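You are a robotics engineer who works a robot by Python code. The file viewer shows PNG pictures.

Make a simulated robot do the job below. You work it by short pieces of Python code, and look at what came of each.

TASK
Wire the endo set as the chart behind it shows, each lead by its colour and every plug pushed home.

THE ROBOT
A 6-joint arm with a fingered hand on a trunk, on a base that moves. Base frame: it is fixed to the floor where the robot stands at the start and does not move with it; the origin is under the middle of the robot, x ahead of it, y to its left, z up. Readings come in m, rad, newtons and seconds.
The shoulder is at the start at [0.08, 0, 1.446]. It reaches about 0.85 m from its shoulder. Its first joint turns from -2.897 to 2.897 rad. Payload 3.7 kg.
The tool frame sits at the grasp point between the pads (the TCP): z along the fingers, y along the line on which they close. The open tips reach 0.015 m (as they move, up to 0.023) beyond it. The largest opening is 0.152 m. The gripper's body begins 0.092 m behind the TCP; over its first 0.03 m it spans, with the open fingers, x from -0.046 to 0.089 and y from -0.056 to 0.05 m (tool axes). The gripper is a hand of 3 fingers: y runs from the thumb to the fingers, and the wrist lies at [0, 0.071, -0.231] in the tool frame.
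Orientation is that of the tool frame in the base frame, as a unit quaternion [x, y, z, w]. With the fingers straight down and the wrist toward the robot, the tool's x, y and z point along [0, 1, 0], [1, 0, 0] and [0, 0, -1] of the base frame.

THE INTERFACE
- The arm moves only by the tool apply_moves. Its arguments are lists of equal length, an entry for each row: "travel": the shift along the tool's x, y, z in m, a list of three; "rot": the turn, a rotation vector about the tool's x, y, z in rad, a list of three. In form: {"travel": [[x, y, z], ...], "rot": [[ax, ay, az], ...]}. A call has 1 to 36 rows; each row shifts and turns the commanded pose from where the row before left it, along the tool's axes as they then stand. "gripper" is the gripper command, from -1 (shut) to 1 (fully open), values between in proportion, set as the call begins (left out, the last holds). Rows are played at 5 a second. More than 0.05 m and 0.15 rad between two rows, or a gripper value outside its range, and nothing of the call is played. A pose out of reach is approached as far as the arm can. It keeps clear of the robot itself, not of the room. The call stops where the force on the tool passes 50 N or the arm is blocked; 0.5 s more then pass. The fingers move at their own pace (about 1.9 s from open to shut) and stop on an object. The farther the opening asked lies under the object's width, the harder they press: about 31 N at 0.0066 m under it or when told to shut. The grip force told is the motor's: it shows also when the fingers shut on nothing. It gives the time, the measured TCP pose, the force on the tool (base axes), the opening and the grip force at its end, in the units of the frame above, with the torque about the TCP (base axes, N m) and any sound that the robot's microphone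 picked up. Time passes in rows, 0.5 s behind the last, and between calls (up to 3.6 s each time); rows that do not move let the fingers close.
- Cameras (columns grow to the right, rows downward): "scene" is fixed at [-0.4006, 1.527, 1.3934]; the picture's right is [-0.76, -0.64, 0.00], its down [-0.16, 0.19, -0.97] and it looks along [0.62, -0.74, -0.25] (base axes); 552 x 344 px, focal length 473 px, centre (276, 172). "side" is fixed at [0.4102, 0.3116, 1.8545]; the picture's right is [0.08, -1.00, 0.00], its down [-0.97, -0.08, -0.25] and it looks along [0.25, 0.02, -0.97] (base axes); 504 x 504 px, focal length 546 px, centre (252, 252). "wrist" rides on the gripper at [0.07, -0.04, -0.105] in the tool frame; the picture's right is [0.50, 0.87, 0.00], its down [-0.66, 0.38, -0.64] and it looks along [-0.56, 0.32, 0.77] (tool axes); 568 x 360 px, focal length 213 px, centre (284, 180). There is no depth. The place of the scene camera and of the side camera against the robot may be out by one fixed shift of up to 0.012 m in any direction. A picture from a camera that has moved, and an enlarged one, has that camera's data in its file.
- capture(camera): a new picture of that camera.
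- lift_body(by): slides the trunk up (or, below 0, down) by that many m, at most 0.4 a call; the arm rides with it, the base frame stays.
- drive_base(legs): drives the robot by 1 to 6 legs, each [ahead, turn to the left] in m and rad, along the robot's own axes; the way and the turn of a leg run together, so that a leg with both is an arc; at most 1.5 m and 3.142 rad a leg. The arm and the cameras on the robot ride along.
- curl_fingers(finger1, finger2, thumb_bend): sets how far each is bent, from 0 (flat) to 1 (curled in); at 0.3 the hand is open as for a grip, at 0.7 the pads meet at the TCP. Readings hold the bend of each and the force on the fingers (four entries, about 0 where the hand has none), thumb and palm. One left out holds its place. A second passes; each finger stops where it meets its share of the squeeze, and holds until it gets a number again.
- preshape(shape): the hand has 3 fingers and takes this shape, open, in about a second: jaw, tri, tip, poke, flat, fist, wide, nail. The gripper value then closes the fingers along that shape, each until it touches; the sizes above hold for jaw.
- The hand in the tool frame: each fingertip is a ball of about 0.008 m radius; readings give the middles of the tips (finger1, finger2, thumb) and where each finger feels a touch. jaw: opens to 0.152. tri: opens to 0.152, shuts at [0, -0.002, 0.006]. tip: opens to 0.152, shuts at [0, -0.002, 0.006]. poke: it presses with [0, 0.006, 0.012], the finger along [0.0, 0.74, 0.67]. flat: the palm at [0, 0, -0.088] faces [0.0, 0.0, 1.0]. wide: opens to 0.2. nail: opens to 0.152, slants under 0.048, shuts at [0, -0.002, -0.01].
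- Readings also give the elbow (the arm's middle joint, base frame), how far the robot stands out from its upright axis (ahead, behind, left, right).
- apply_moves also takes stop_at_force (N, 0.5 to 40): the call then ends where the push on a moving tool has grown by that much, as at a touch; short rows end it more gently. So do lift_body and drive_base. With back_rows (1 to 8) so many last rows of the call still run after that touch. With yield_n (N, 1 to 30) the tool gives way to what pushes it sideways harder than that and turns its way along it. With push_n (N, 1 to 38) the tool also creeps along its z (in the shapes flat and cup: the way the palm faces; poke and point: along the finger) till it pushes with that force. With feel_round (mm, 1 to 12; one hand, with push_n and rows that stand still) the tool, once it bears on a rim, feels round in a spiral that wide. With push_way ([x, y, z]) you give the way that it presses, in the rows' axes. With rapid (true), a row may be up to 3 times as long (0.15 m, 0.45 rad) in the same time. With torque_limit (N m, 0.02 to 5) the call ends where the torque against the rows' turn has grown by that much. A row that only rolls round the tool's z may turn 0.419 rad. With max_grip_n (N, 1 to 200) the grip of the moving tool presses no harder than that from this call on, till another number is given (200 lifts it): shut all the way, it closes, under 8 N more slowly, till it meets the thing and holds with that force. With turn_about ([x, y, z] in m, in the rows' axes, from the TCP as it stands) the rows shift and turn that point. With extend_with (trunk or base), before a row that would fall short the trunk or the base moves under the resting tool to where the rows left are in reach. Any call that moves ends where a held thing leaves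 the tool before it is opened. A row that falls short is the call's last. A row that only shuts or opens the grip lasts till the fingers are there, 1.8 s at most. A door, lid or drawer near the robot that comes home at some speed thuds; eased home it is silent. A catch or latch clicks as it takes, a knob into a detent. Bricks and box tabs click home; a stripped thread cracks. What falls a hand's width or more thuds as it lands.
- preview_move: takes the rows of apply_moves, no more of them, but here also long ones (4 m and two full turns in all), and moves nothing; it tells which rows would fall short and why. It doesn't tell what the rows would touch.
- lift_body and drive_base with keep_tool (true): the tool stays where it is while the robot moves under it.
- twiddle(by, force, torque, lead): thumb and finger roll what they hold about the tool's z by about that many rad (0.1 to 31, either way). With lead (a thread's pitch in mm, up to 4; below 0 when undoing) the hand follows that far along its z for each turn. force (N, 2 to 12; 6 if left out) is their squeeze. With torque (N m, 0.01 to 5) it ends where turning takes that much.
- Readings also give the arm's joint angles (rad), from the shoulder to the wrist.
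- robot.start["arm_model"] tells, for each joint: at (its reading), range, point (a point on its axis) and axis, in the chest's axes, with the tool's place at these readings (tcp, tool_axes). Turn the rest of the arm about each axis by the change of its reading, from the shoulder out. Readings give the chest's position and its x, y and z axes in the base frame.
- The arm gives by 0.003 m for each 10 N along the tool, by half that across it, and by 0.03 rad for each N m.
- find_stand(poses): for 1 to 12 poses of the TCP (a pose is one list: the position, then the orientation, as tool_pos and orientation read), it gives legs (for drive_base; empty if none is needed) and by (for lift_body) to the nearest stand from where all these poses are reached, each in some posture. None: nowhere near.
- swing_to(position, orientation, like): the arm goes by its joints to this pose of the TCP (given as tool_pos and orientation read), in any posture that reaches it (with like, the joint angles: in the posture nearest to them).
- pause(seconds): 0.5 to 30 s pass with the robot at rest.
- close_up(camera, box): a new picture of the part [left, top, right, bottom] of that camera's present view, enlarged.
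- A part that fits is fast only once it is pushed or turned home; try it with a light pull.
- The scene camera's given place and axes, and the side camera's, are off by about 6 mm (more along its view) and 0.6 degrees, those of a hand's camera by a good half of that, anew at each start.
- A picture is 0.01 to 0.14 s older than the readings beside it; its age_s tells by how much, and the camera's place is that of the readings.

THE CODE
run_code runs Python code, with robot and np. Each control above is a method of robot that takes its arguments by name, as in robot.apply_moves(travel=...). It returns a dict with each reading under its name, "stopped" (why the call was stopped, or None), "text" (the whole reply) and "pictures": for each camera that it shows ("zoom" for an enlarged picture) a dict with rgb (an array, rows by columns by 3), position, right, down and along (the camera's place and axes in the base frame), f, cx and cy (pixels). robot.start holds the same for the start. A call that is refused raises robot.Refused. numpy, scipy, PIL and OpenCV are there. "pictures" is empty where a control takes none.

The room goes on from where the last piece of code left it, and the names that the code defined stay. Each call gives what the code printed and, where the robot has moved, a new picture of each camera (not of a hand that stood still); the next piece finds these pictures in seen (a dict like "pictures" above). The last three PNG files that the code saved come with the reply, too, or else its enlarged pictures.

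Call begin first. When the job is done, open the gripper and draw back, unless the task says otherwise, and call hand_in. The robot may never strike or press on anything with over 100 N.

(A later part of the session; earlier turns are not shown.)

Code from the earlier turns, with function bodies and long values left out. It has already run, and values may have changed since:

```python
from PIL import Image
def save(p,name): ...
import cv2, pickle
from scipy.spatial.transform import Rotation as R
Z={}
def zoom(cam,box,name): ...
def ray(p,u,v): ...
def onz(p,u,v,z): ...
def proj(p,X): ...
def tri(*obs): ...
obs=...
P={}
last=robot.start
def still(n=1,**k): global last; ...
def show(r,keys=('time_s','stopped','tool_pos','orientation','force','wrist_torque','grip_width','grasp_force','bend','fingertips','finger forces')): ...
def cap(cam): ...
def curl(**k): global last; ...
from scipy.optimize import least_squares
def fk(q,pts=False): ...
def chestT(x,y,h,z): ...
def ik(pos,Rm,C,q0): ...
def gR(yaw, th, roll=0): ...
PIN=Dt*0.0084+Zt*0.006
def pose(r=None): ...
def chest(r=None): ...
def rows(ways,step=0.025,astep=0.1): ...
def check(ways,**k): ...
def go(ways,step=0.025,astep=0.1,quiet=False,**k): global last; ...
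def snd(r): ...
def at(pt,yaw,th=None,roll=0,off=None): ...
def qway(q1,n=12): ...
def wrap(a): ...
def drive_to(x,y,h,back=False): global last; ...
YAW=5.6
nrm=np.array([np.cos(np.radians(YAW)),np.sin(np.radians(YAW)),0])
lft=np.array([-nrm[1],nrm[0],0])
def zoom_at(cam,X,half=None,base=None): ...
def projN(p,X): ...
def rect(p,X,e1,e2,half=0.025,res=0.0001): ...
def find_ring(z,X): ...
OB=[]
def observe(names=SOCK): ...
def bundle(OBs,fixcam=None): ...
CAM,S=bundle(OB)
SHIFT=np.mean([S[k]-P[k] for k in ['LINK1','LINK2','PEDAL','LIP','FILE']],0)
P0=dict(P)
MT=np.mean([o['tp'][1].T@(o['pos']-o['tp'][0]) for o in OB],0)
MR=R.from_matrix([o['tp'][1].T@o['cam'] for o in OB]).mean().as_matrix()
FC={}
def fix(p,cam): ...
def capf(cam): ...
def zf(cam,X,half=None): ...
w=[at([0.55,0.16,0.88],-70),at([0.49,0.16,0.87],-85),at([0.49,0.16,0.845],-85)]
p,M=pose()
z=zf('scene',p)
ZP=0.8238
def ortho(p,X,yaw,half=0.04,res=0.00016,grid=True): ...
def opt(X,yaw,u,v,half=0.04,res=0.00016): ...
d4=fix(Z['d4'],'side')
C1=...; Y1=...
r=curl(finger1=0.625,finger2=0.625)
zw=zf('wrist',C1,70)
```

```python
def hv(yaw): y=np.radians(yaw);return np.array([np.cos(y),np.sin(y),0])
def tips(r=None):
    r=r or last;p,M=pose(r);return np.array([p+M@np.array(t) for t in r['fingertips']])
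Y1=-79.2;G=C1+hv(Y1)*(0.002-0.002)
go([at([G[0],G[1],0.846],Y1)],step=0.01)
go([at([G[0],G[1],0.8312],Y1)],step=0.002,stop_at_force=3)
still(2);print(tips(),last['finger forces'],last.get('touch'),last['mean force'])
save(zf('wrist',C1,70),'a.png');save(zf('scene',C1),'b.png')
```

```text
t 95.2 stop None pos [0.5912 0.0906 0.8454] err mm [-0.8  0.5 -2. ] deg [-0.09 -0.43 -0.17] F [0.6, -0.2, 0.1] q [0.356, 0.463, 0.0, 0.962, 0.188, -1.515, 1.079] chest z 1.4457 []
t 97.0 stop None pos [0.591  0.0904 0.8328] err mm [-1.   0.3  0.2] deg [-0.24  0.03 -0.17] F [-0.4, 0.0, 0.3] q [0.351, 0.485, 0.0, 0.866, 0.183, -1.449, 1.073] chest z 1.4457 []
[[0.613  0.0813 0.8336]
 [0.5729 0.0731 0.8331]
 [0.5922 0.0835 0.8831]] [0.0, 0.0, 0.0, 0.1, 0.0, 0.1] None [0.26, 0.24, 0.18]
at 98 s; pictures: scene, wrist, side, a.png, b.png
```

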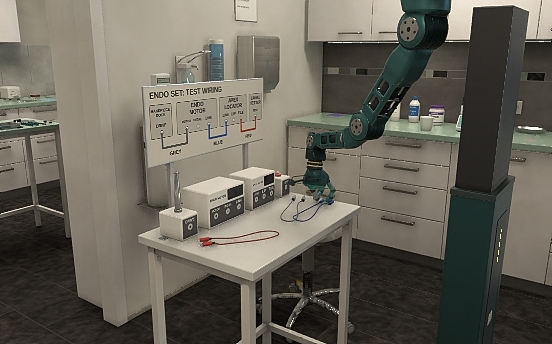

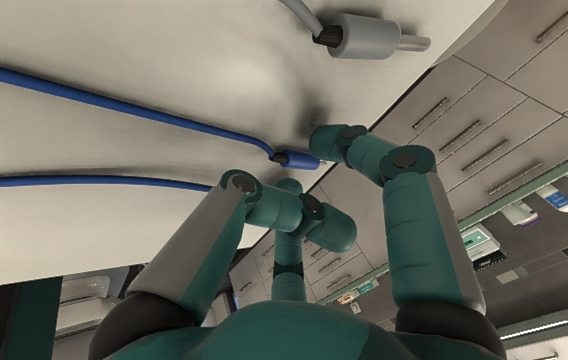

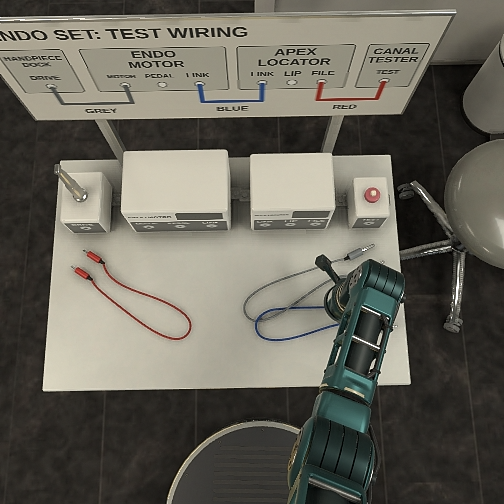

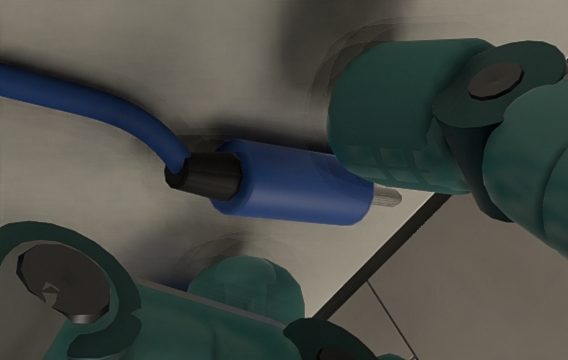

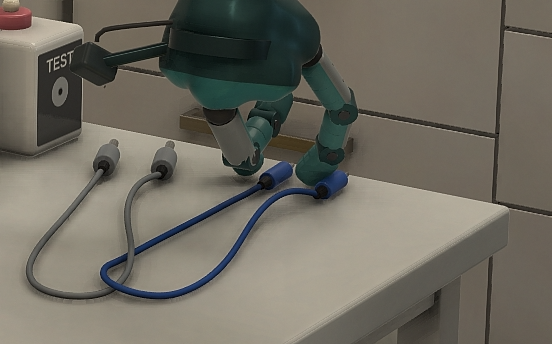

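```python
def rel(d,n=1,quiet=False,**k):
    global last
    p,M=pose();t=(M.T@np.array(d,float)/n).tolist()
    last=robot.apply_moves(travel=[t]*n,rot=[[0,0,0]]*n,**k)
    if not quiet: print('t',last['time_s'],last['stopped'],last['tool_pos'],'F',last['force'],'ff',last['finger forces'][:2],snd(last))
    return last
rel([0.0005,0,-0.001],max_grip_n=20)
for b in [0.645,0.655,0.665,0.675,0.69]:
    r=curl(finger1=b,finger2=b);print(b,r['bend'],r['fingertips'][:2],r['finger forces'],r['grasp_force'],r.get('touch'),r['mean force'])
    if max(r['finger forces'][:2])>8: break
save(zf('wrist',C1,70),'a.png');save(zf('scene',C1),'b.png')
```

```text
t 98.2 None [0.5927, 0.09, 0.832] F [0.7, -1.0, 0.1] ff [0.0, 0.1] []
0.645 [0.64, 0.64, 1.0] [[0.0168, 0.0103, 0.0065], [-0.0168, 0.0098, 0.0056]] [0.0, 0.0, 0.0, 0.0, 0.0, 0.0] 0.1 None [0.12, 0.34, 0.09]
0.655 [0.65, 0.65, 1.0] [[0.0142, 0.0093, 0.0052], [-0.0143, 0.0095, 0.006]] [0.2, 0.1, 0.0, 0.0, 0.0, 0.1] 0.2 None [0.05, 0.0, 0.29]
0.665 [0.66, 0.66, 1.0] [[0.0135, 0.0076, 0.0066], [-0.0138, 0.0085, 0.006]] [0.9, 0.0, 0.0, 0.0, 0.0, 0.0] 0.4 [[0.0169, 0.0031, 0.016], None, None] [0.15, 0.06, 0.48]
0.675 [0.66, 0.69, 1.0] [[0.0135, 0.0076, 0.0066], [-0.0097, 0.0057, 0.005]] [0.8, 2.5, 0.1, 0.0, 0.1, 0.0] 1.9 [[0.0081, 0.0061, 0.0077], [-0.007, 0.0012, 0.0128], None] [0.56, -0.5, 3.03]
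0.69 [0.67, 0.67, 1.0] [[0.0102, 0.0057, 0.0083], [-0.0109, 0.0057, 0.0064]] [8.8, 4.7, 0.0, 0.1, 0.1, 0.0] 6.4 [[0.008, 0.0037, 0.0131], [-0.005, 0.0052, 0.0091], None] [0.38, 0.37, 6.15]
at 105 s; pictures: scene, wrist, side, a.png, b.png
```

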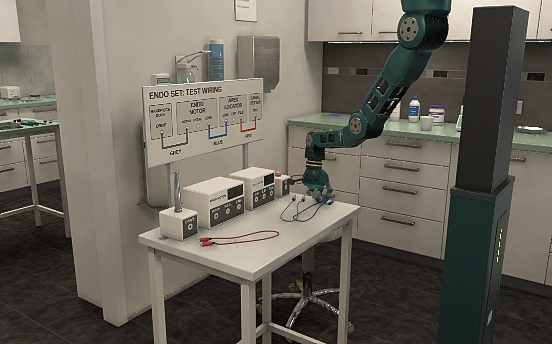

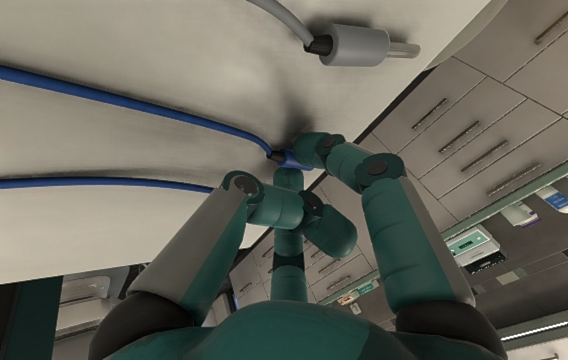

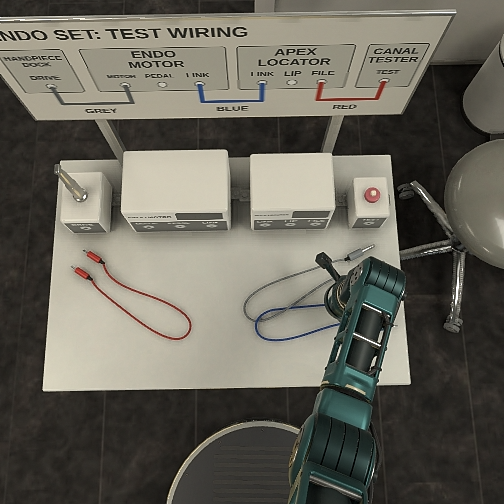

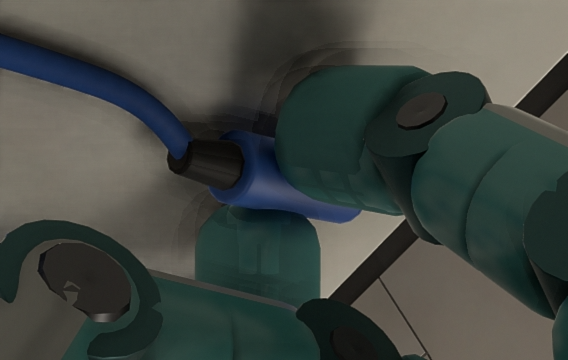

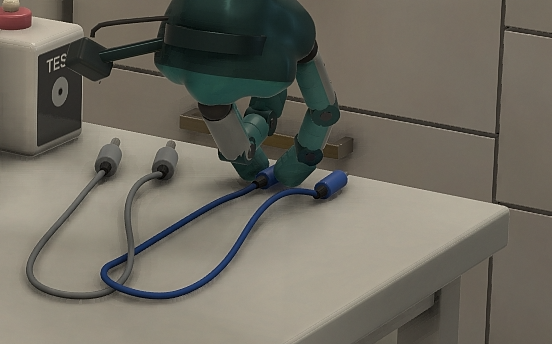

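```python
def st(r=None):
    r=r or last;print('  bend',r['bend'],'tips',r['fingertips'][:2],'ff',r['finger forces'][:2],'touch',r.get('touch'),'F',r.get('mean force',r['force']),r['stopped'])
rel([0,0,0.0012]);st()
curl(finger1=0.72,finger2=0.72);st()
rel([0,0,0.004],n=2);st()
rel([0,0,0.02],n=4);st()
X=pose()[0]+pose()[1]@PIN
save(zf('wrist',X,70),'a.png');save(zf('scene',X),'b.png')
```

```text
t 105.1 None [0.5938, 0.0901, 0.8343] F [0.8, 0.7, 3.0] ff [6.5, 4.6] []
  bend [0.68, 0.67, 1.0] tips [[0.0103, 0.0061, 0.0064], [-0.012, 0.0064, 0.0061]] ff [6.5, 4.6] touch [[0.0061, 0.0039, 0.0112], [-0.0062, 0.005, 0.009], None] F [0.8, 0.7, 3.0] None
  bend [0.68, 0.67, 1.0] tips [[0.0103, 0.0061, 0.0064], [-0.0102, 0.0062, 0.0077]] ff [6.2, 7.1] touch [[0.0046, 0.0047, 0.0092], [-0.0056, 0.0052, 0.0091], None] F [0.47, -0.12, 2.52] None
t 107.0 None [0.5929, 0.0908, 0.8383] F [-0.7, -0.2, 0.9] ff [5.2, 5.7] []
  bend [0.68, 0.68, 1.0] tips [[0.0103, 0.0061, 0.0064], [-0.0102, 0.0062, 0.0077]] ff [5.2, 5.7] touch [[0.0051, 0.0045, 0.0086], [-0.0048, 0.0048, 0.0089], None] F [-0.7, -0.2, 0.9] None
t 108.2 None [0.5941, 0.0898, 0.8552] F [-0.3, -0.5, -0.2] ff [5.2, 5.7] []
  bend [0.68, 0.68, 1.0] tips [[0.0103, 0.0061, 0.0064], [-0.0102, 0.0062, 0.0077]] ff [5.2, 5.7] touch [[0.0046, 0.0052, 0.0093], [-0.0056, 0.0057, 0.0087], None] F [-0.3, -0.5, -0.2] None
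at 108 s; pictures: scene, wrist, side, a.png, b.png
```

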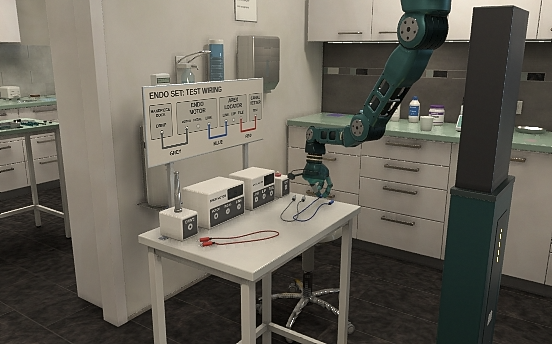

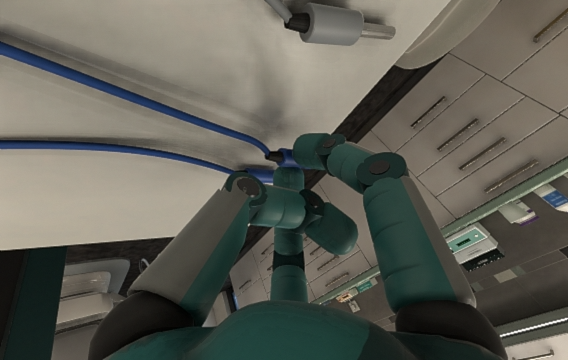

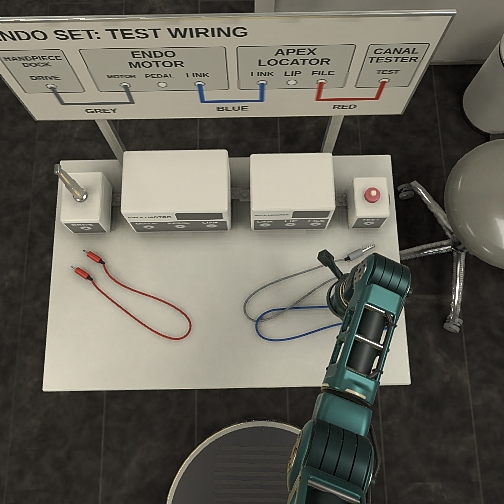

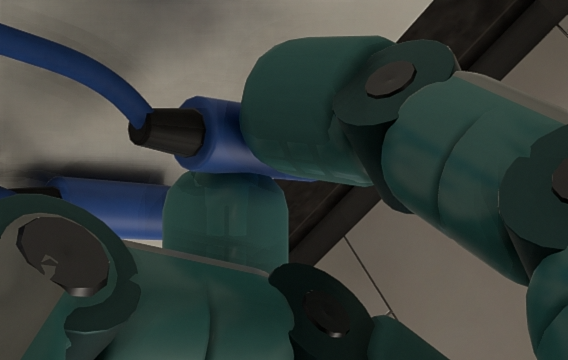

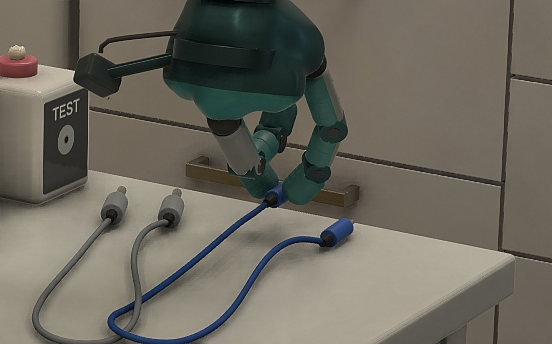

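```python
still(1,max_grip_n=200);st()
curl(finger1=0.74,finger2=0.74);st()
last=robot.pause(seconds=2);st()
save(zf('wrist',X,70),'a.png');save(zf('scene',X),'b.png')
```

```text
bend [0.68, 0.68, 1.0] tips [[0.0103, 0.0061, 0.0064], [-0.0102, 0.0062, 0.0077]] ff [5.2, 5.7] touch [[0.005, 0.0051, 0.009], [-0.0054, 0.0057, 0.0088], None] F [0.35, 0.43, 0.24] None
  bend [0.68, 0.68, 1.0] tips [[0.0104, 0.0057, 0.006], [-0.0108, 0.0058, 0.0068]] ff [9.4, 9.4] touch [[0.0053, 0.0053, 0.0097], [-0.0049, 0.0053, 0.0094], None] F [-0.05, 0.04, 0.02] None
  bend [0.68, 0.68, 1.0] tips [[0.0104, 0.0057, 0.006], [-0.0108, 0.0058, 0.0068]] ff [9.3, 9.4] touch [[0.0046, 0.0059, 0.0101], [-0.0056, 0.0043, 0.0099], None] F [0.07, 0.0, -0.03] None
at 112 s; pictures: scene, wrist, side, a.png, b.png
```

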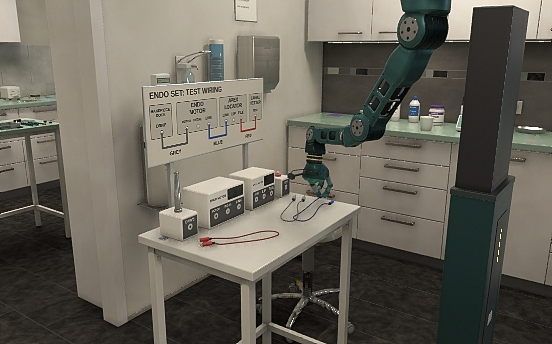

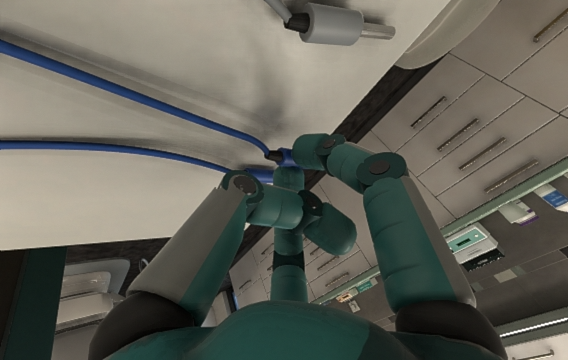

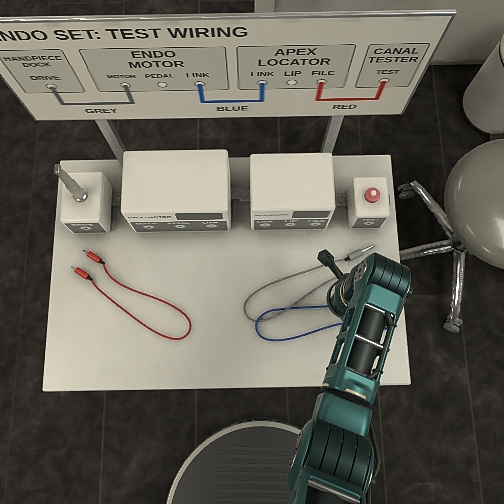

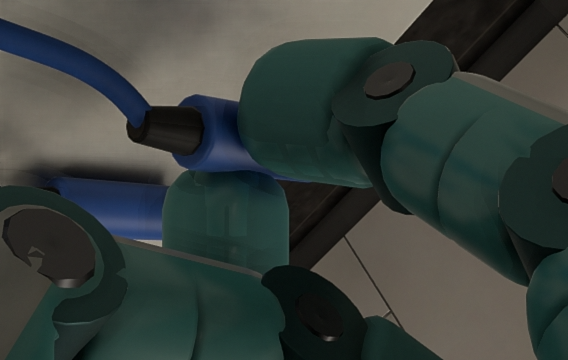

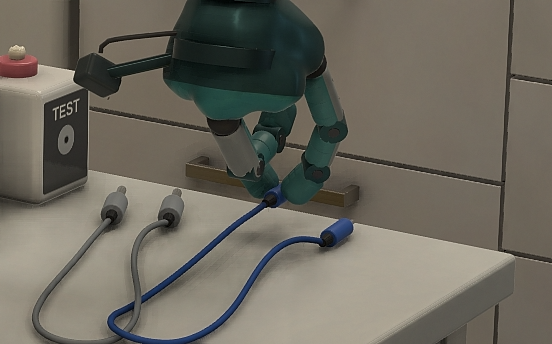

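```python
w=[at([0.594,0.09,0.89],-75),at([0.63,0.22,0.90],-30,30),at([0.655,0.36,0.875],5.6,30)];print(check(w));go(w,step=0.015,astep=0.07);st()
V=[]
def look(cams=('scene','wrist'),half=None,off=0.012):
    still(2)
    b=capf('wrist');X=b['toolp']+b['toolR']@(PIN+np.array([0,off*0.88,off*0.47]));out=[]
    for c in cams:
        z=zf(c,X,half or (60 if c=='wrist' else None));z['toolp']=b['toolp'];z['toolR']=b['toolR'];V.append(z);out.append(z)
        print(c,'V',len(V)-1)
    return out
def mosaic(zs,name,scale=1):
    ims=[np.asarray(z['rgb'] if isinstance(z,dict) else z).astype(np.uint8) for z in zs]
    H=max(i.shape[0] for i in ims);im=np.hstack([np.pad(i,((0,H-i.shape[0]),(0,0),(0,0))) for i in ims])
    if scale!=1: im=cv2.resize(im,None,fx=scale,fy=scale,interpolation=cv2.INTER_CUBIC)
    Image.fromarray(im).save(name)
a=look(('scene','wrist','side'));mosaic(a,'a.png')
w=[at([0.655,0.36,0.875],45,30)];print(check(w));go(w,astep=0.07);st()
a=look(('scene','wrist','side'));mosaic(a,'b.png')
```

```text
(np.float64(0.0), array([-0.15,  0.45,  0.  ,  1.09,  0.02, -1.71,  0.12]))
t 117.4 stop None pos [0.6453 0.3613 0.8768] err mm [0.5 2.3 0.8] deg [ 0.02 -0.12  0.28] F [-0.7, 0.3, -0.6] q [-0.154, 0.445, 0.0, 1.105, 0.021, -1.723, 0.124] chest z 1.4462 []
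  bend [0.69, 0.68, 1.0] tips [[0.0104, 0.0057, 0.006], [-0.0108, 0.0058, 0.0068]] ff [9.0, 8.7] touch [[0.0051, 0.0068, 0.0115], [-0.0049, 0.0066, 0.0118], None] F [-0.7, 0.3, -0.6] None
scene V 0
wrist V 1
side V 2
(np.float64(0.0), array([-0.05,  0.5 ,  0.  ,  1.01, -0.11, -1.64, -0.66]))
t 122.9 stop None pos [0.6474 0.3513 0.8767] err mm [-0.3 -1.4  0.7] deg [-0.13  0.13  0.25] F [-0.8, -0.2, -0.7] q [-0.052, 0.489, 0.0, 1.026, -0.11, -1.656, -0.668] chest z 1.4462 []
  bend [0.69, 0.69, 1.0] tips [[0.0089, 0.0057, 0.0054], [-0.0108, 0.0058, 0.0068]] ff [8.5, 8.5] touch [[0.0044, 0.0072, 0.0144], [-0.0066, 0.0085, 0.0144], None] F [-0.8, -0.2, -0.7] None
scene V 3
wrist V 4
side V 5
at 123 s; pictures: scene, wrist, side, a.png, b.png
```

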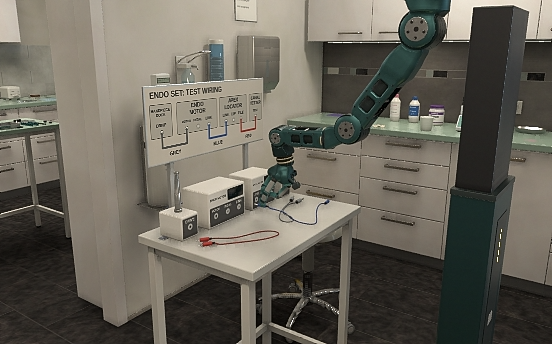

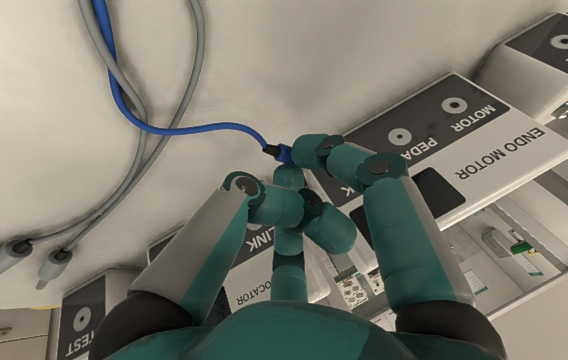

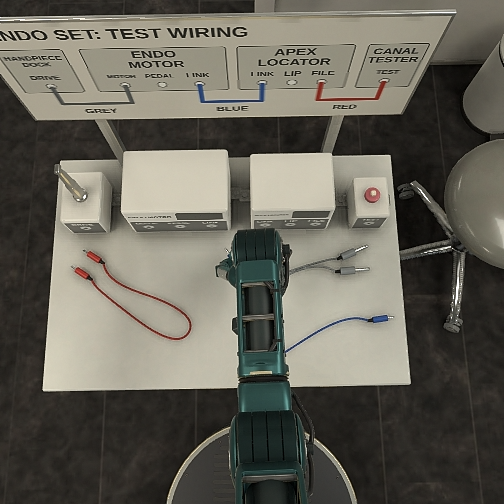

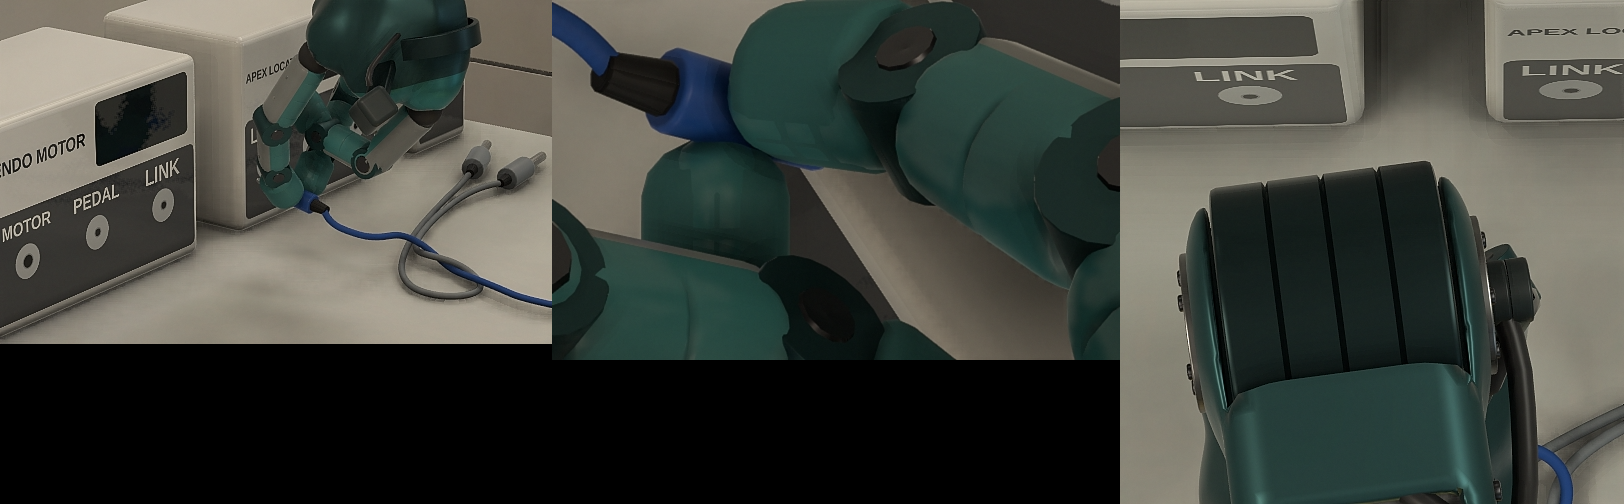

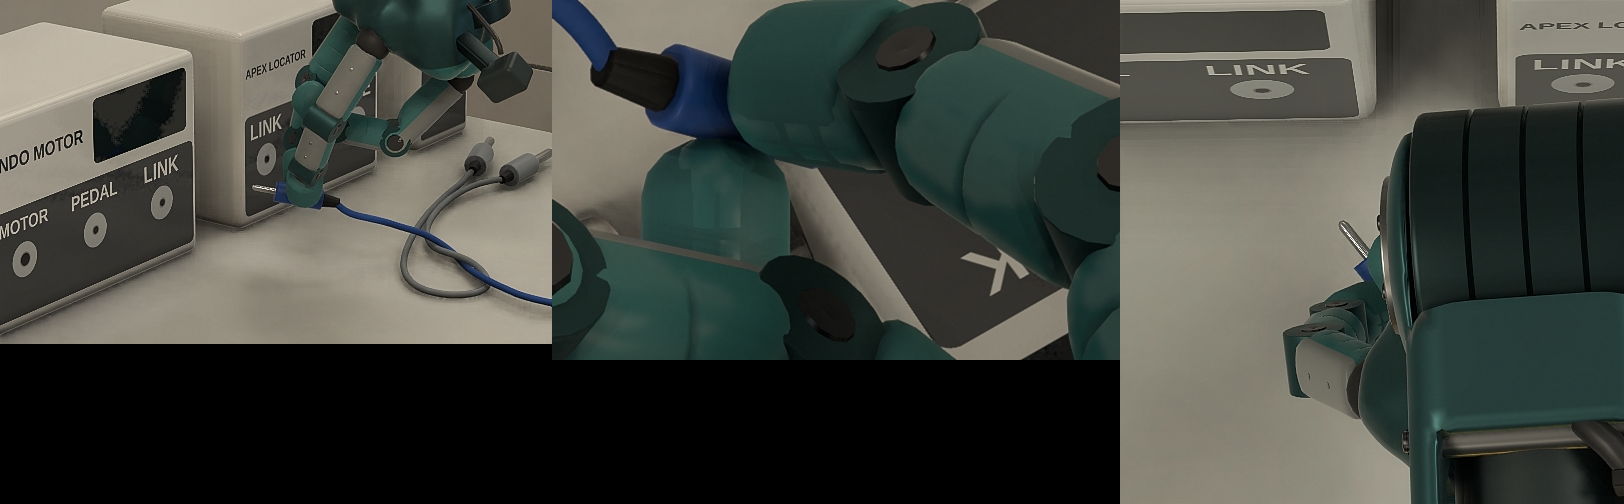

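```python
go([at([0.655,0.36,0.845],45,30)],step=0.015);st()
def wz(): return fix(robot.close_up(camera='wrist',box=[250,125,345,185])['pictures']['zoom'],'wrist')
zs=[wz()]
for i in range(2):
    last=robot.pause(seconds=3);st();zs.append(wz())
mosaic(zs,'a.png')
mosaic([zf('scene',[0.6,0.24,0.82]),zf('scene',[0.66,0.36,0.84])],'b.png',2)
```

```text
t 124.4 stop None pos [0.6472 0.3531 0.848 ] err mm [-0.5  0.4  2. ] deg [ 0.26  0.06 -0.11] F [0.5, 0.4, -0.3] q [-0.056, 0.52, 0.0, 0.857, -0.105, -1.515, -0.644] chest z 1.4458 []
  bend [0.69, 0.69, 1.0] tips [[0.0089, 0.0057, 0.0054], [-0.0108, 0.0058, 0.0068]] ff [8.5, 8.5] touch [[0.0044, 0.0081, 0.0138], [-0.0059, 0.0077, 0.0135], None] F [0.5, 0.4, -0.3] None
  bend [0.69, 0.69, 1.0] tips [[0.0089, 0.0057, 0.0054], [-0.0108, 0.0058, 0.0068]] ff [8.5, 8.5] touch [[0.0053, 0.0077, 0.0153], [-0.0056, 0.0085, 0.0147], None] F [0.02, -0.12, 0.06] None
  bend [0.69, 0.69, 1.0] tips [[0.0089, 0.0057, 0.0054], [-0.0108, 0.0058, 0.0068]] ff [8.5, 8.5] touch [[0.0054, 0.0076, 0.0155], [-0.0057, 0.0082, 0.014], None] F [-0.14, 0.09, 0.06] None
at 131 s; pictures: scene, wrist, side, a.png
```

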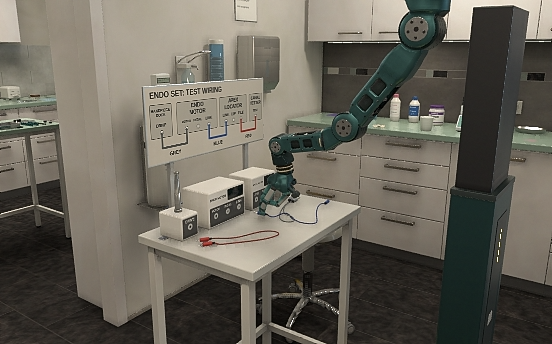

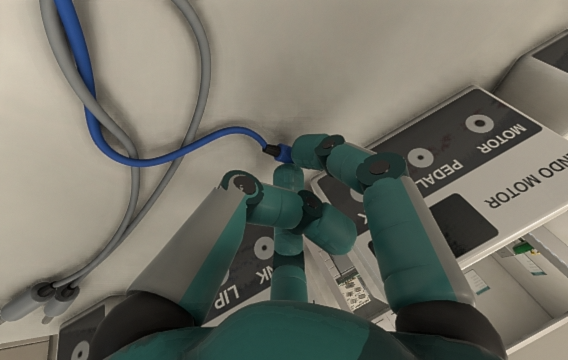

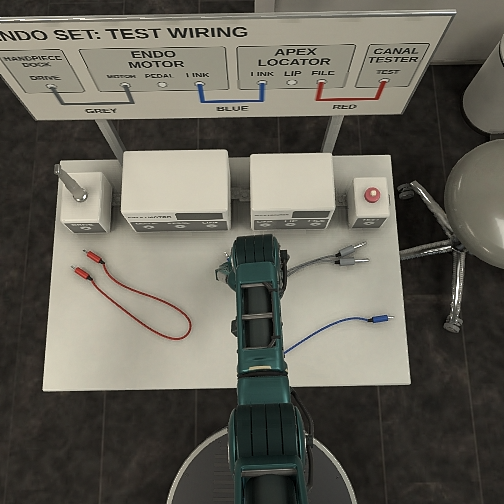

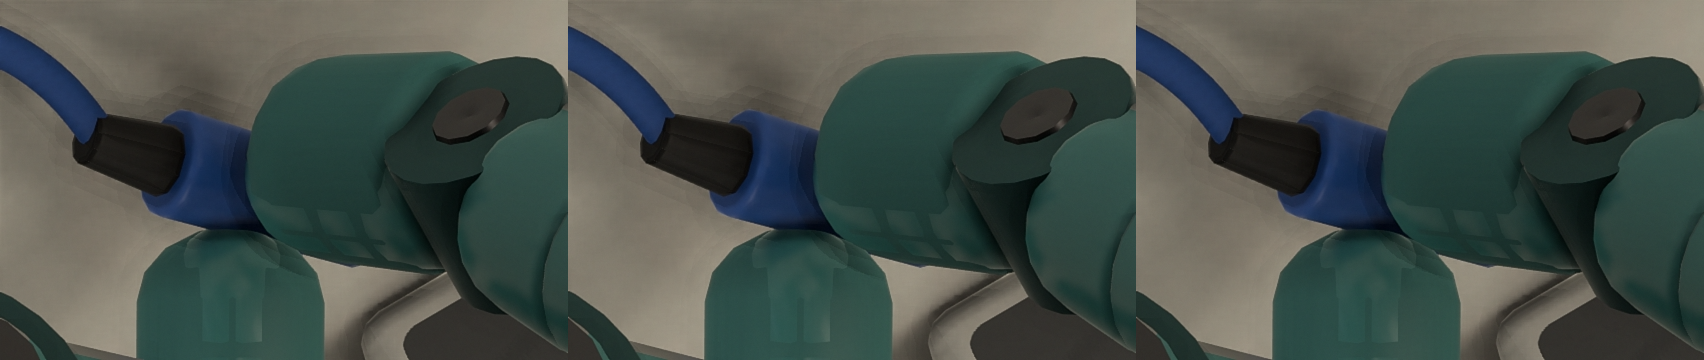

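```python
go([at([0.66,0.37,0.868],52,30)],step=0.015,astep=0.07);st()
a=look(('scene','side','wrist'))
def crop(z,X,half,sc=4):
    u,v=proj(z,X);l=int(round(u-half));t=int(round(v-half))
    im=np.pad(np.asarray(z['rgb']),((200,200),(200,200),(0,0)))[t+200:t+200+2*half,l+200:l+200+2*half]
    q=dict(z,rgb=cv2.resize(im.astype(np.uint8),None,fx=sc,fy=sc,interpolation=cv2.INTER_CUBIC),f=z['f']*sc,cx=(z['cx']-l)*sc,cy=(z['cy']-t)*sc);return q
X=a[0]['toolp']+a[0]['toolR']@np.array([0,0.012,0.012])
c1=crop(a[0],X,70,5);c2=crop(a[1],X,116,3)
mosaic([c1],'a.png');mosaic([c2],'b.png');w1=wz();mosaic([w1],'c.png')
```

```text
t 131.7 stop None pos [0.6524 0.3629 0.8678] err mm [-1.3  1.  -1.2] deg [ 0.03 -0.13 -0.36] F [0.0, 0.8, 0.1] q [-0.065, 0.543, 0.0, 0.901, -0.12, -1.566, -0.761] chest z 1.4458 []
  bend [0.69, 0.69, 1.0] tips [[0.0089, 0.0057, 0.0054], [-0.0108, 0.0058, 0.0068]] ff [8.5, 8.5] touch [[0.005, 0.0081, 0.0153], [-0.0064, 0.0085, 0.0142], None] F [0.0, 0.8, 0.1] None
scene V 6
side V 7
wrist V 8
at 133 s; pictures: scene, wrist, side, a.png, b.png, c.png
```

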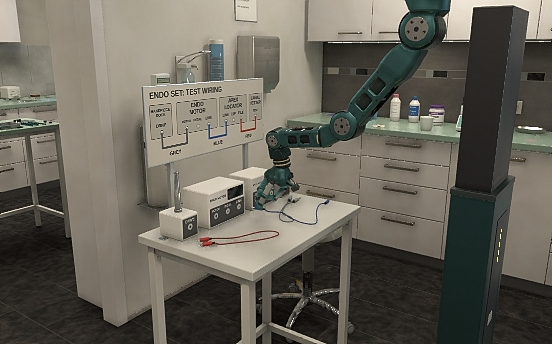

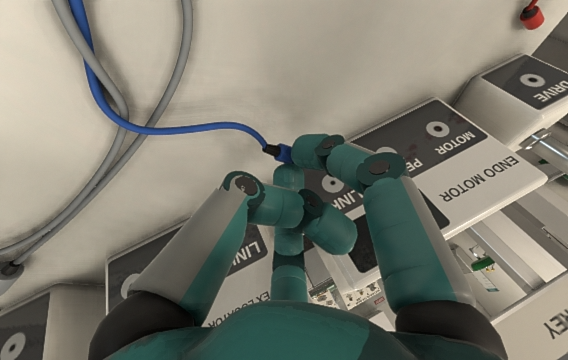

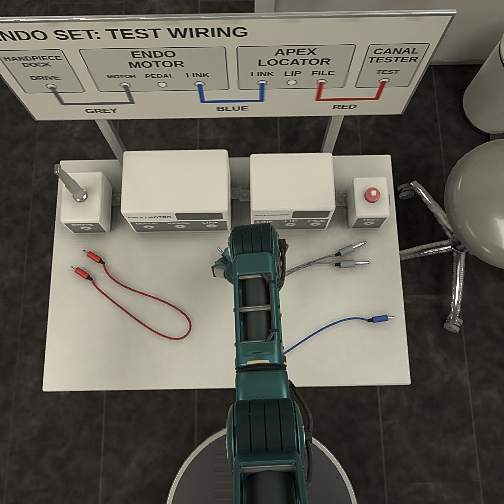

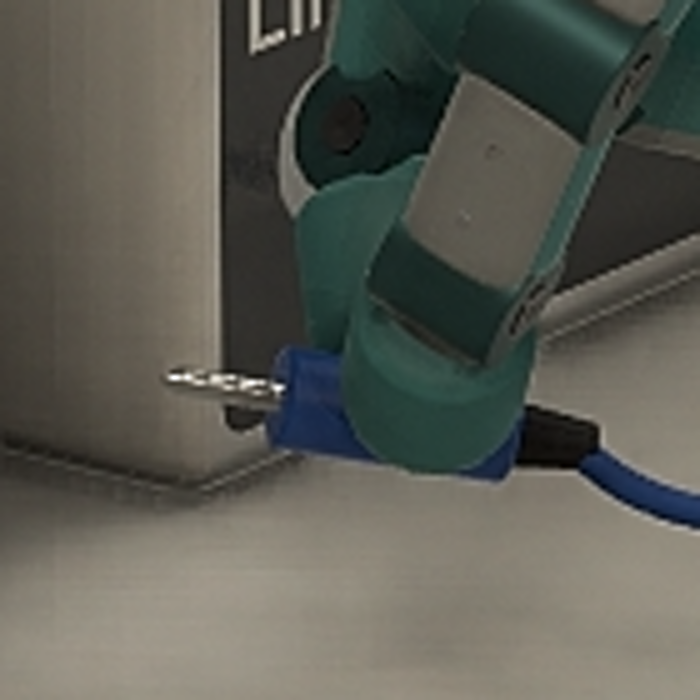

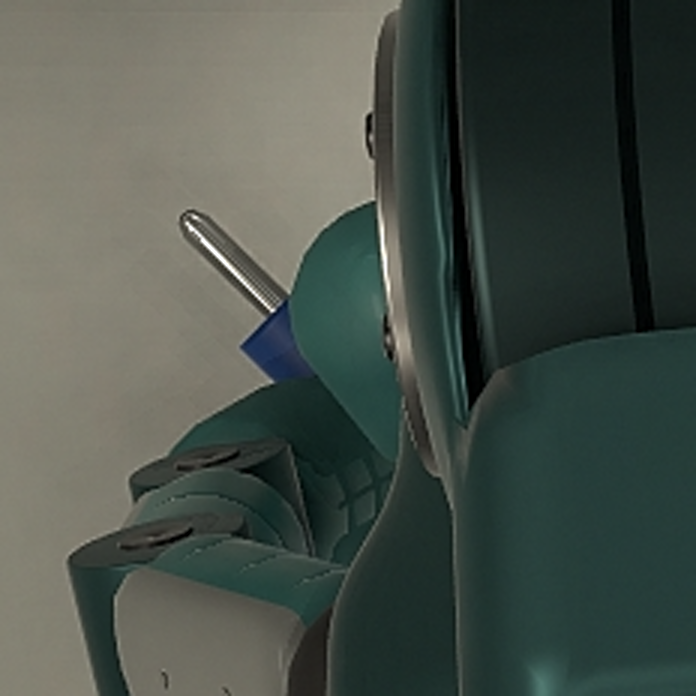

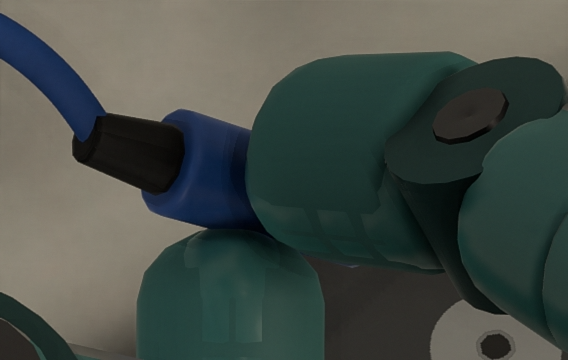

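```python
def fitplug(ob,L=(0.014,0.029,0.010),free=True):
    # ob: (pic, toolp, toolR, index 0..3, u, v, sigma m); result in the tool frame
    def dirv(x): return np.array([np.sin(x[3]),np.cos(x[3])*np.cos(x[4]),np.cos(x[3])*np.sin(x[4])])
    def res(x):
        s=np.r_[0,np.cumsum(x[5:8])];d=dirv(x);r=[]
        for p,tp,tR,i,u,v,sg in ob:
            Xw=tp+tR@(x[:3]-d*s[i]);dist=(Xw-p['position'])@p['along']
            r+=list((proj(p,Xw)-[u,v])/p['f']*dist/sg)
        return np.r_[r,(x[5:8]-L)/(0.002 if free else 0.0002)]
    s=least_squares(res,np.r_[0,0.03,0.02,0,0.45,L],x_scale=[1e-3]*3+[.03]*2+[1e-3]*3)
    x=s.x;sd_=np.sqrt(np.diag(np.linalg.inv(s.jac.T@s.jac)))
    print('tip',x[:3],'yaw_left',np.degrees(x[3]).round(1),'theta_level',np.degrees(x[4]).round(1),'L',x[5:8],'sd',sd_[:3]*1000,np.degrees(sd_[3:5]));print('res',res(x).round(1))
    return x[:3],dirv(x)
tp,tR=a[0]['toolp'],a[0]['toolR']
ob=[(c1,tp,tR,0,162,378,5e-4),(c1,tp,tR,1,275,397,5e-4),(c1,tp,tR,2,517,431,7e-4),(c1,tp,tR,3,596,441,5e-4),(c2,tp,tR,0,183,212,5e-4),(c2,tp,tR,1,277,314,5e-4)]
TIP,DIR=fitplug(ob)
ob2=ob+[(w1,w1['toolp'],w1['toolR'],3,87,140,7e-4),(w1,w1['toolp'],w1['toolR'],2,165,161,7e-4)]
TIP2,DIR2=fitplug(ob2)
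print(tp,last['tool_pos'])
```

```text
tip [0.0006 0.0306 0.025 ] yaw_left -3.3 theta_level 18.6 L [0.0139 0.0284 0.0094] sd [0.5223 0.3811 0.4483] [3.0199 1.1892]
res [-0.5  0.2  0.6 -0.3  0.  -0.1  0.   0.2  0.2  0.4 -0.3 -0.5 -0.1 -0.3
 -0.3]
tip [0.0009 0.0307 0.025 ] yaw_left -0.5 theta_level 17.7 L [0.0139 0.0289 0.0095] sd [0.4359 0.3769 0.4413] [0.9518 0.7881]
res [-0.4  0.2  0.5 -0.2  0.2  0.   0.2  0.4 -0.2  0.8  0.3 -1.   0.4 -0.
  0.2  0.4 -0.  -0.1 -0.3]
[0.6528 0.3623 0.8669] [0.6524, 0.3616, 0.8679]
at 133 s; pictures: none, as the robot has not moved
```

```python
TIP,DIR=TIP2,DIR2
def pose(r=None):
    if r is not None: return np.array(r['tool_pos']),R.from_quat(r['orientation']).as_matrix()
    b=capf('wrist');return b['toolp'],R.from_matrix(b['toolR']).as_matrix()
def tips(r=None):
    p,M=pose();return np.array([p+M@np.array(t) for t in last['fingertips']])
d=P['FILE']-P['PEDAL'];print('panel yaw',np.degrees(np.arctan2(d[0],-d[1])))
def plugat(X,yaw=None,pitch=0):
    yaw=YAW if yaw is None else yaw
    th=np.degrees(np.arctan2(DIR[2],DIR[1]));yl=np.degrees(np.arcsin(DIR[0]))
    M=gR(yaw-yl,th+pitch);return np.array(X)-M@TIP,M
def tipnow(k):
    p,M=pose();X=p+M@TIP-P[k];d=M@DIR
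    return np.array([X@nrm,X@lft,X[2]])*1000,np.degrees([np.arcsin(d@lft),np.arcsin(d[2])])
def settle(w,n=3,tol=0.0003):
    for i in range(n):
        p,M=pose()
        if np.linalg.norm(p-w[0])<tol and R.from_matrix(M.T@w[1]).magnitude()<0.005: break
        go([w],quiet=True)
K='LINK1'
print(check([plugat(P[K]-nrm*0.03,pitch=2),plugat(P[K]+nrm*0.016,pitch=2)]))
print(check([plugat(P[K]-nrm*0.03,pitch=2)]))
```

```text
panel yaw 5.684101484081767
(np.float64(0.0216), array([-0.2 ,  0.9 ,  0.  ,  0.24,  0.06, -1.41,  0.15]))
(np.float64(0.0), array([-0.22,  0.73,  0.  ,  0.56,  0.06, -1.65,  0.18]))
at 133 s; pictures: none, as the robot has not moved
```

```python
def scan(ws,dzs=(0,-0.02,-0.04,-0.06,-0.08),base=None):
    for dz in dzs:
        C=chest() if base is None else chestT(*base,last['chest position'][2]);C[2,3]+=dz;out=[]
        for p,M in ws:
            q,e=ik(p,M,C,[0,0.7,0,0.8,0,-1.5,0]);out.append((round(e,4),q[3].round(2),q[5].round(2)))
        print(dz,[tuple(float(x) for x in o) for o in out])
scan([pose(),plugat(P[K]-nrm*0.03,pitch=2),plugat(P[K]+nrm*0.016,pitch=2),plugat(P['LINK2']-nrm*0.03,pitch=2),plugat(P['LINK2']+nrm*0.016,pitch=2)])
```

```text
0 [(0.0, 0.89, -1.56), (0.0, 0.56, -1.65), (0.0216, 0.24, -1.41), (0.0, 0.67, -1.71), (0.0174, 0.24, -1.43)]
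-0.02 [(0.0, 1.01, -1.66), (0.0, 0.74, -1.78), (0.014, 0.24, -1.47), (0.0, 0.82, -1.82), (0.0098, 0.24, -1.49)]
-0.04 [(0.0, 1.1, -1.74), (0.0, 0.87, -1.88), (0.007, 0.24, -1.53), (0.0, 0.93, -1.91), (0.0028, 0.24, -1.54)]
-0.06 [(0.0, 1.18, -1.82), (0.0, 0.97, -1.96), (0.0005, 0.24, -1.58), (0.0, 1.03, -2.0), (0.0, 0.51, -1.74)]
-0.08 [(0.0, 1.26, -1.89), (0.0066, 1.0, -2.01), (0.0, 0.56, -1.8), (0.0128, 1.03, -2.01), (0.0, 0.67, -1.86)]
at 133 s; pictures: none, as the robot has not moved
```

```python
ws=[pose(),plugat(P[K]-nrm*0.03,pitch=2),plugat(P[K]+nrm*0.016,pitch=2),plugat(P['LINK2']-nrm*0.03,pitch=2),plugat(P['LINK2']+nrm*0.016,pitch=2),at([0.556,0.085,0.83],-80),at([0.556,0.085,0.89],-80)]
scan(ws,dzs=(0.02,0,-0.02),base=(0.137,0.256,0.07))
last=robot.drive_base(legs=[[0.055,0]],keep_tool=True);print(last['stopped'],last['robot x, y, heading'],last['tool_pos'],last['joint angles']);st()
w=[plugat(P[K]-nrm*0.03,pitch=1),plugat(P[K]-nrm*0.008,pitch=1)];c=check(w);print(c)
if c[0]<0.001:
    go(w,step=0.01,astep=0.06);settle(w[-1]);st();print(tipnow(K))
    w2=wz();mosaic([w1,w2],'a.png');z=zf('scene',P[K]);mosaic([crop(z,P[K]-nrm*0.015,100,4)],'b.png')
    print(observe())
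```

```text
0.02 [(0.0, 1.15, -1.62), (0.0, 0.96, -1.79), (0.0, 0.42, -1.53), (0.0, 1.02, -1.82), (0.0, 0.59, -1.62), (0.0, 1.26, -1.55), (0.0, 1.53, -1.78)]
0 [(0.0, 1.24, -1.7), (0.0, 1.07, -1.88), (0.0, 0.67, -1.7), (0.0, 1.12, -1.91), (0.0, 0.77, -1.75), (0.0, 1.36, -1.63), (0.0, 1.6, -1.86)]
-0.02 [(0.0, 1.33, -1.78), (0.0, 1.16, -1.96), (0.0, 0.82, -1.81), (0.0, 1.21, -1.99), (0.0, 0.89, -1.85), (0.0, 1.45, -1.71), (0.0, 1.67, -1.93)]
None [0.1337, 0.2592, 0.07] [0.6527, 0.3615, 0.8671] [-0.072, 0.332, 0.0, 1.251, -0.12, -1.707, -0.778]
  bend [0.69, 0.69, 1.0] tips [[0.0089, 0.0057, 0.0054], [-0.0108, 0.0058, 0.0068]] ff [8.5, 8.6] touch [[0.005, 0.0073, 0.0154], [-0.0054, 0.0079, 0.0134], None] F [0.2, 0.2, -0.4] None
(np.float64(0.0), array([-0.23,  0.58,  0.  ,  0.87,  0.07, -1.82,  0.2 ]))
t 137.6 stop stopped in row 16: the held thing left the tool; the commanded pose is now the measured one pos [0.6491 0.4008 0.8723] err mm [-23.7  -2.6   0.9] deg [ 0.17 -0.28  0.57] F [-0.2, 0.0, 0.3] q [-0.243, 0.475, 0.0, 1.061, 0.075, -1.894, 0.208] chest z 1.4445 ['stopped in row 16: the held thing left the tool; the commanded pose is now the measured one']
  bend [0.71, 0.71, 1.0] tips [[0.006, 0.0031, 0.0041], [-0.0061, 0.0041, 0.0041]] ff [0.0, 0.0] touch None F [-0.3, 0.6, 0.4] None
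(array([-7.3625, -0.7444, -2.249 ]), array([0.1458, 0.9338]))
[('PEDAL', 19.7), ('LIP', 19.9), ('FILE', 19.7)]
at 140 s; pictures: scene, wrist, side, a.png, b.png
```

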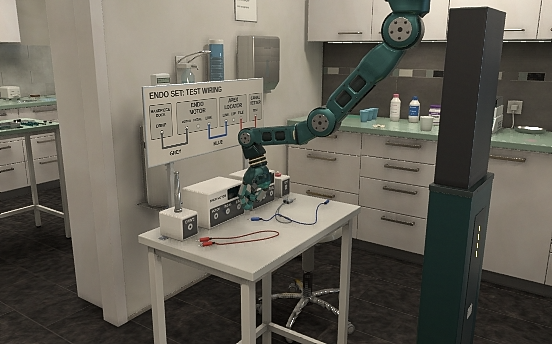

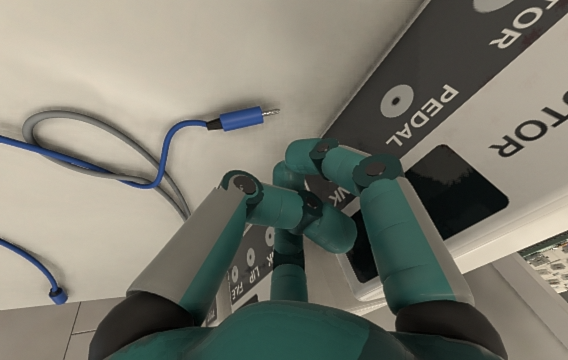

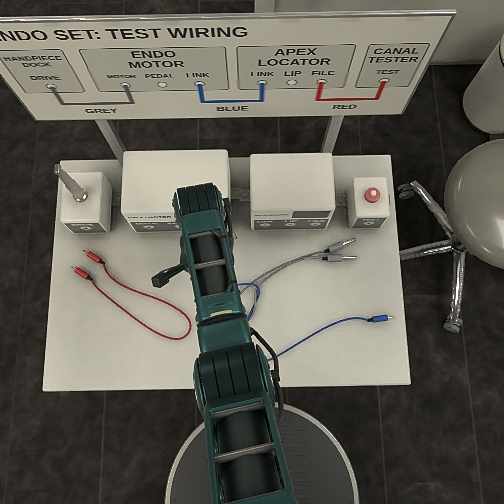

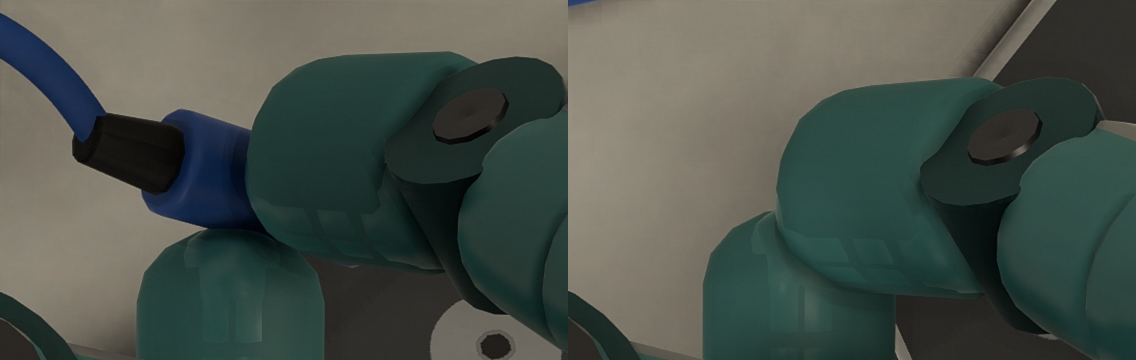

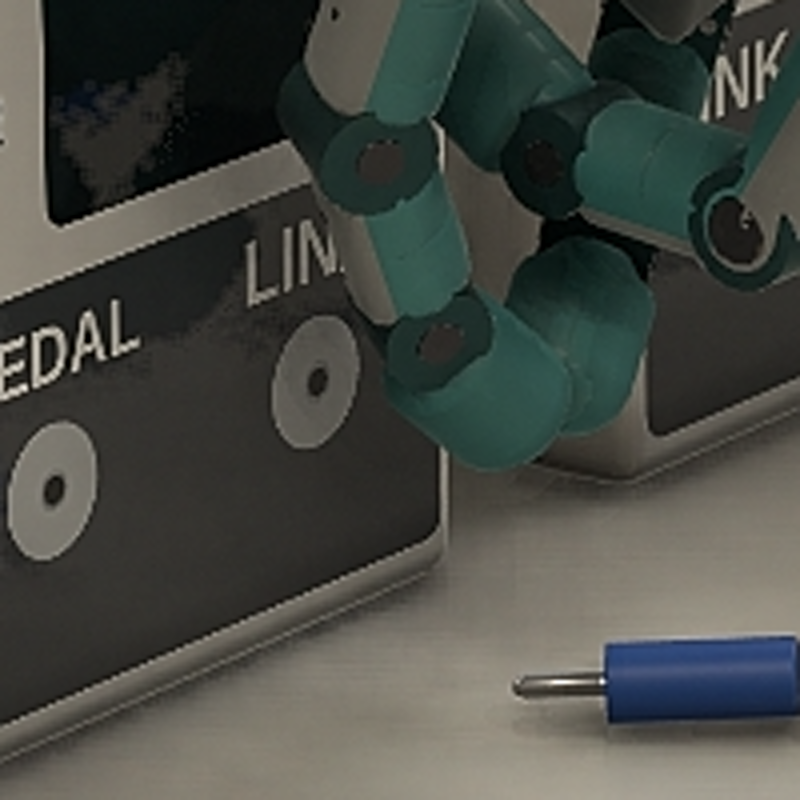

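```python
w=[at([0.64,0.40,0.885],5.6,30),at([0.62,0.39,0.91],5.6,42)];print(check(w));go(w)
last=robot.preshape(shape='nail');still(1,gripper=-0.55);still(1);print(last['bend'],last['fingertips'])
z1=cap('wrist')
curl(thumb_bend=1.0);print(last['bend'],last['fingertips']);still(2);print(last['bend'],last['fingertips'])
z2=cap('wrist')
still(1,max_grip_n=1)
curl(finger1=0.85,finger2=0.85);print(last['bend'],last['fingertips'])
z3=cap('wrist')
for i in range(3):
    last=robot.pause(seconds=0.5);print(last['bend'],last['fingertips'])
mosaic([z1,z2,z3],'a.png')
```

```text
(np.float64(0.0), array([-0.31,  0.05,  0.  ,  1.73, -0.01, -1.75,  0.28]))
t 141.4 stop None pos [0.6088 0.3899 0.912 ] err mm [-1.   0.9  3.2] deg [0.05 0.21 0.03] F [0.4, 0.5, 0.5] q [-0.312, 0.052, 0.0, 1.742, -0.009, -1.763, 0.283] chest z 1.4445 []
[0.67, 0.67, 0.52] [[0.0213, 0.0129, -0.0098], [-0.0214, 0.0132, -0.0103], [-0.0001, -0.0244, -0.0099]]
[0.67, 0.67, 1.0] [[0.0213, 0.0129, -0.0098], [-0.0214, 0.0132, -0.0103], [0.0001, 0.0294, -0.0403]]
[0.67, 0.67, 1.0] [[0.0213, 0.0129, -0.0098], [-0.0214, 0.0132, -0.0103], [0.0007, 0.0295, -0.0405]]
[0.67, 0.67, 1.0] [[0.0211, 0.0119, -0.0105], [-0.0213, 0.0123, -0.0116], [-0.0007, 0.0297, -0.0397]]
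[0.68, 0.68, 1.0] [[0.0197, 0.0114, -0.01], [-0.0198, 0.0118, -0.0113], [0.0003, 0.0288, -0.04]]
[0.68, 0.68, 1.0] [[0.0192, 0.0109, -0.0102], [-0.0195, 0.0105, -0.0102], [0.0003, 0.0288, -0.04]]
[0.69, 0.69, 0.99] [[0.0193, 0.0113, -0.0116], [-0.0183, 0.0106, -0.0105], [-0.0007, 0.0275, -0.0411]]
at 150 s; pictures: scene, wrist, side, a.png
```

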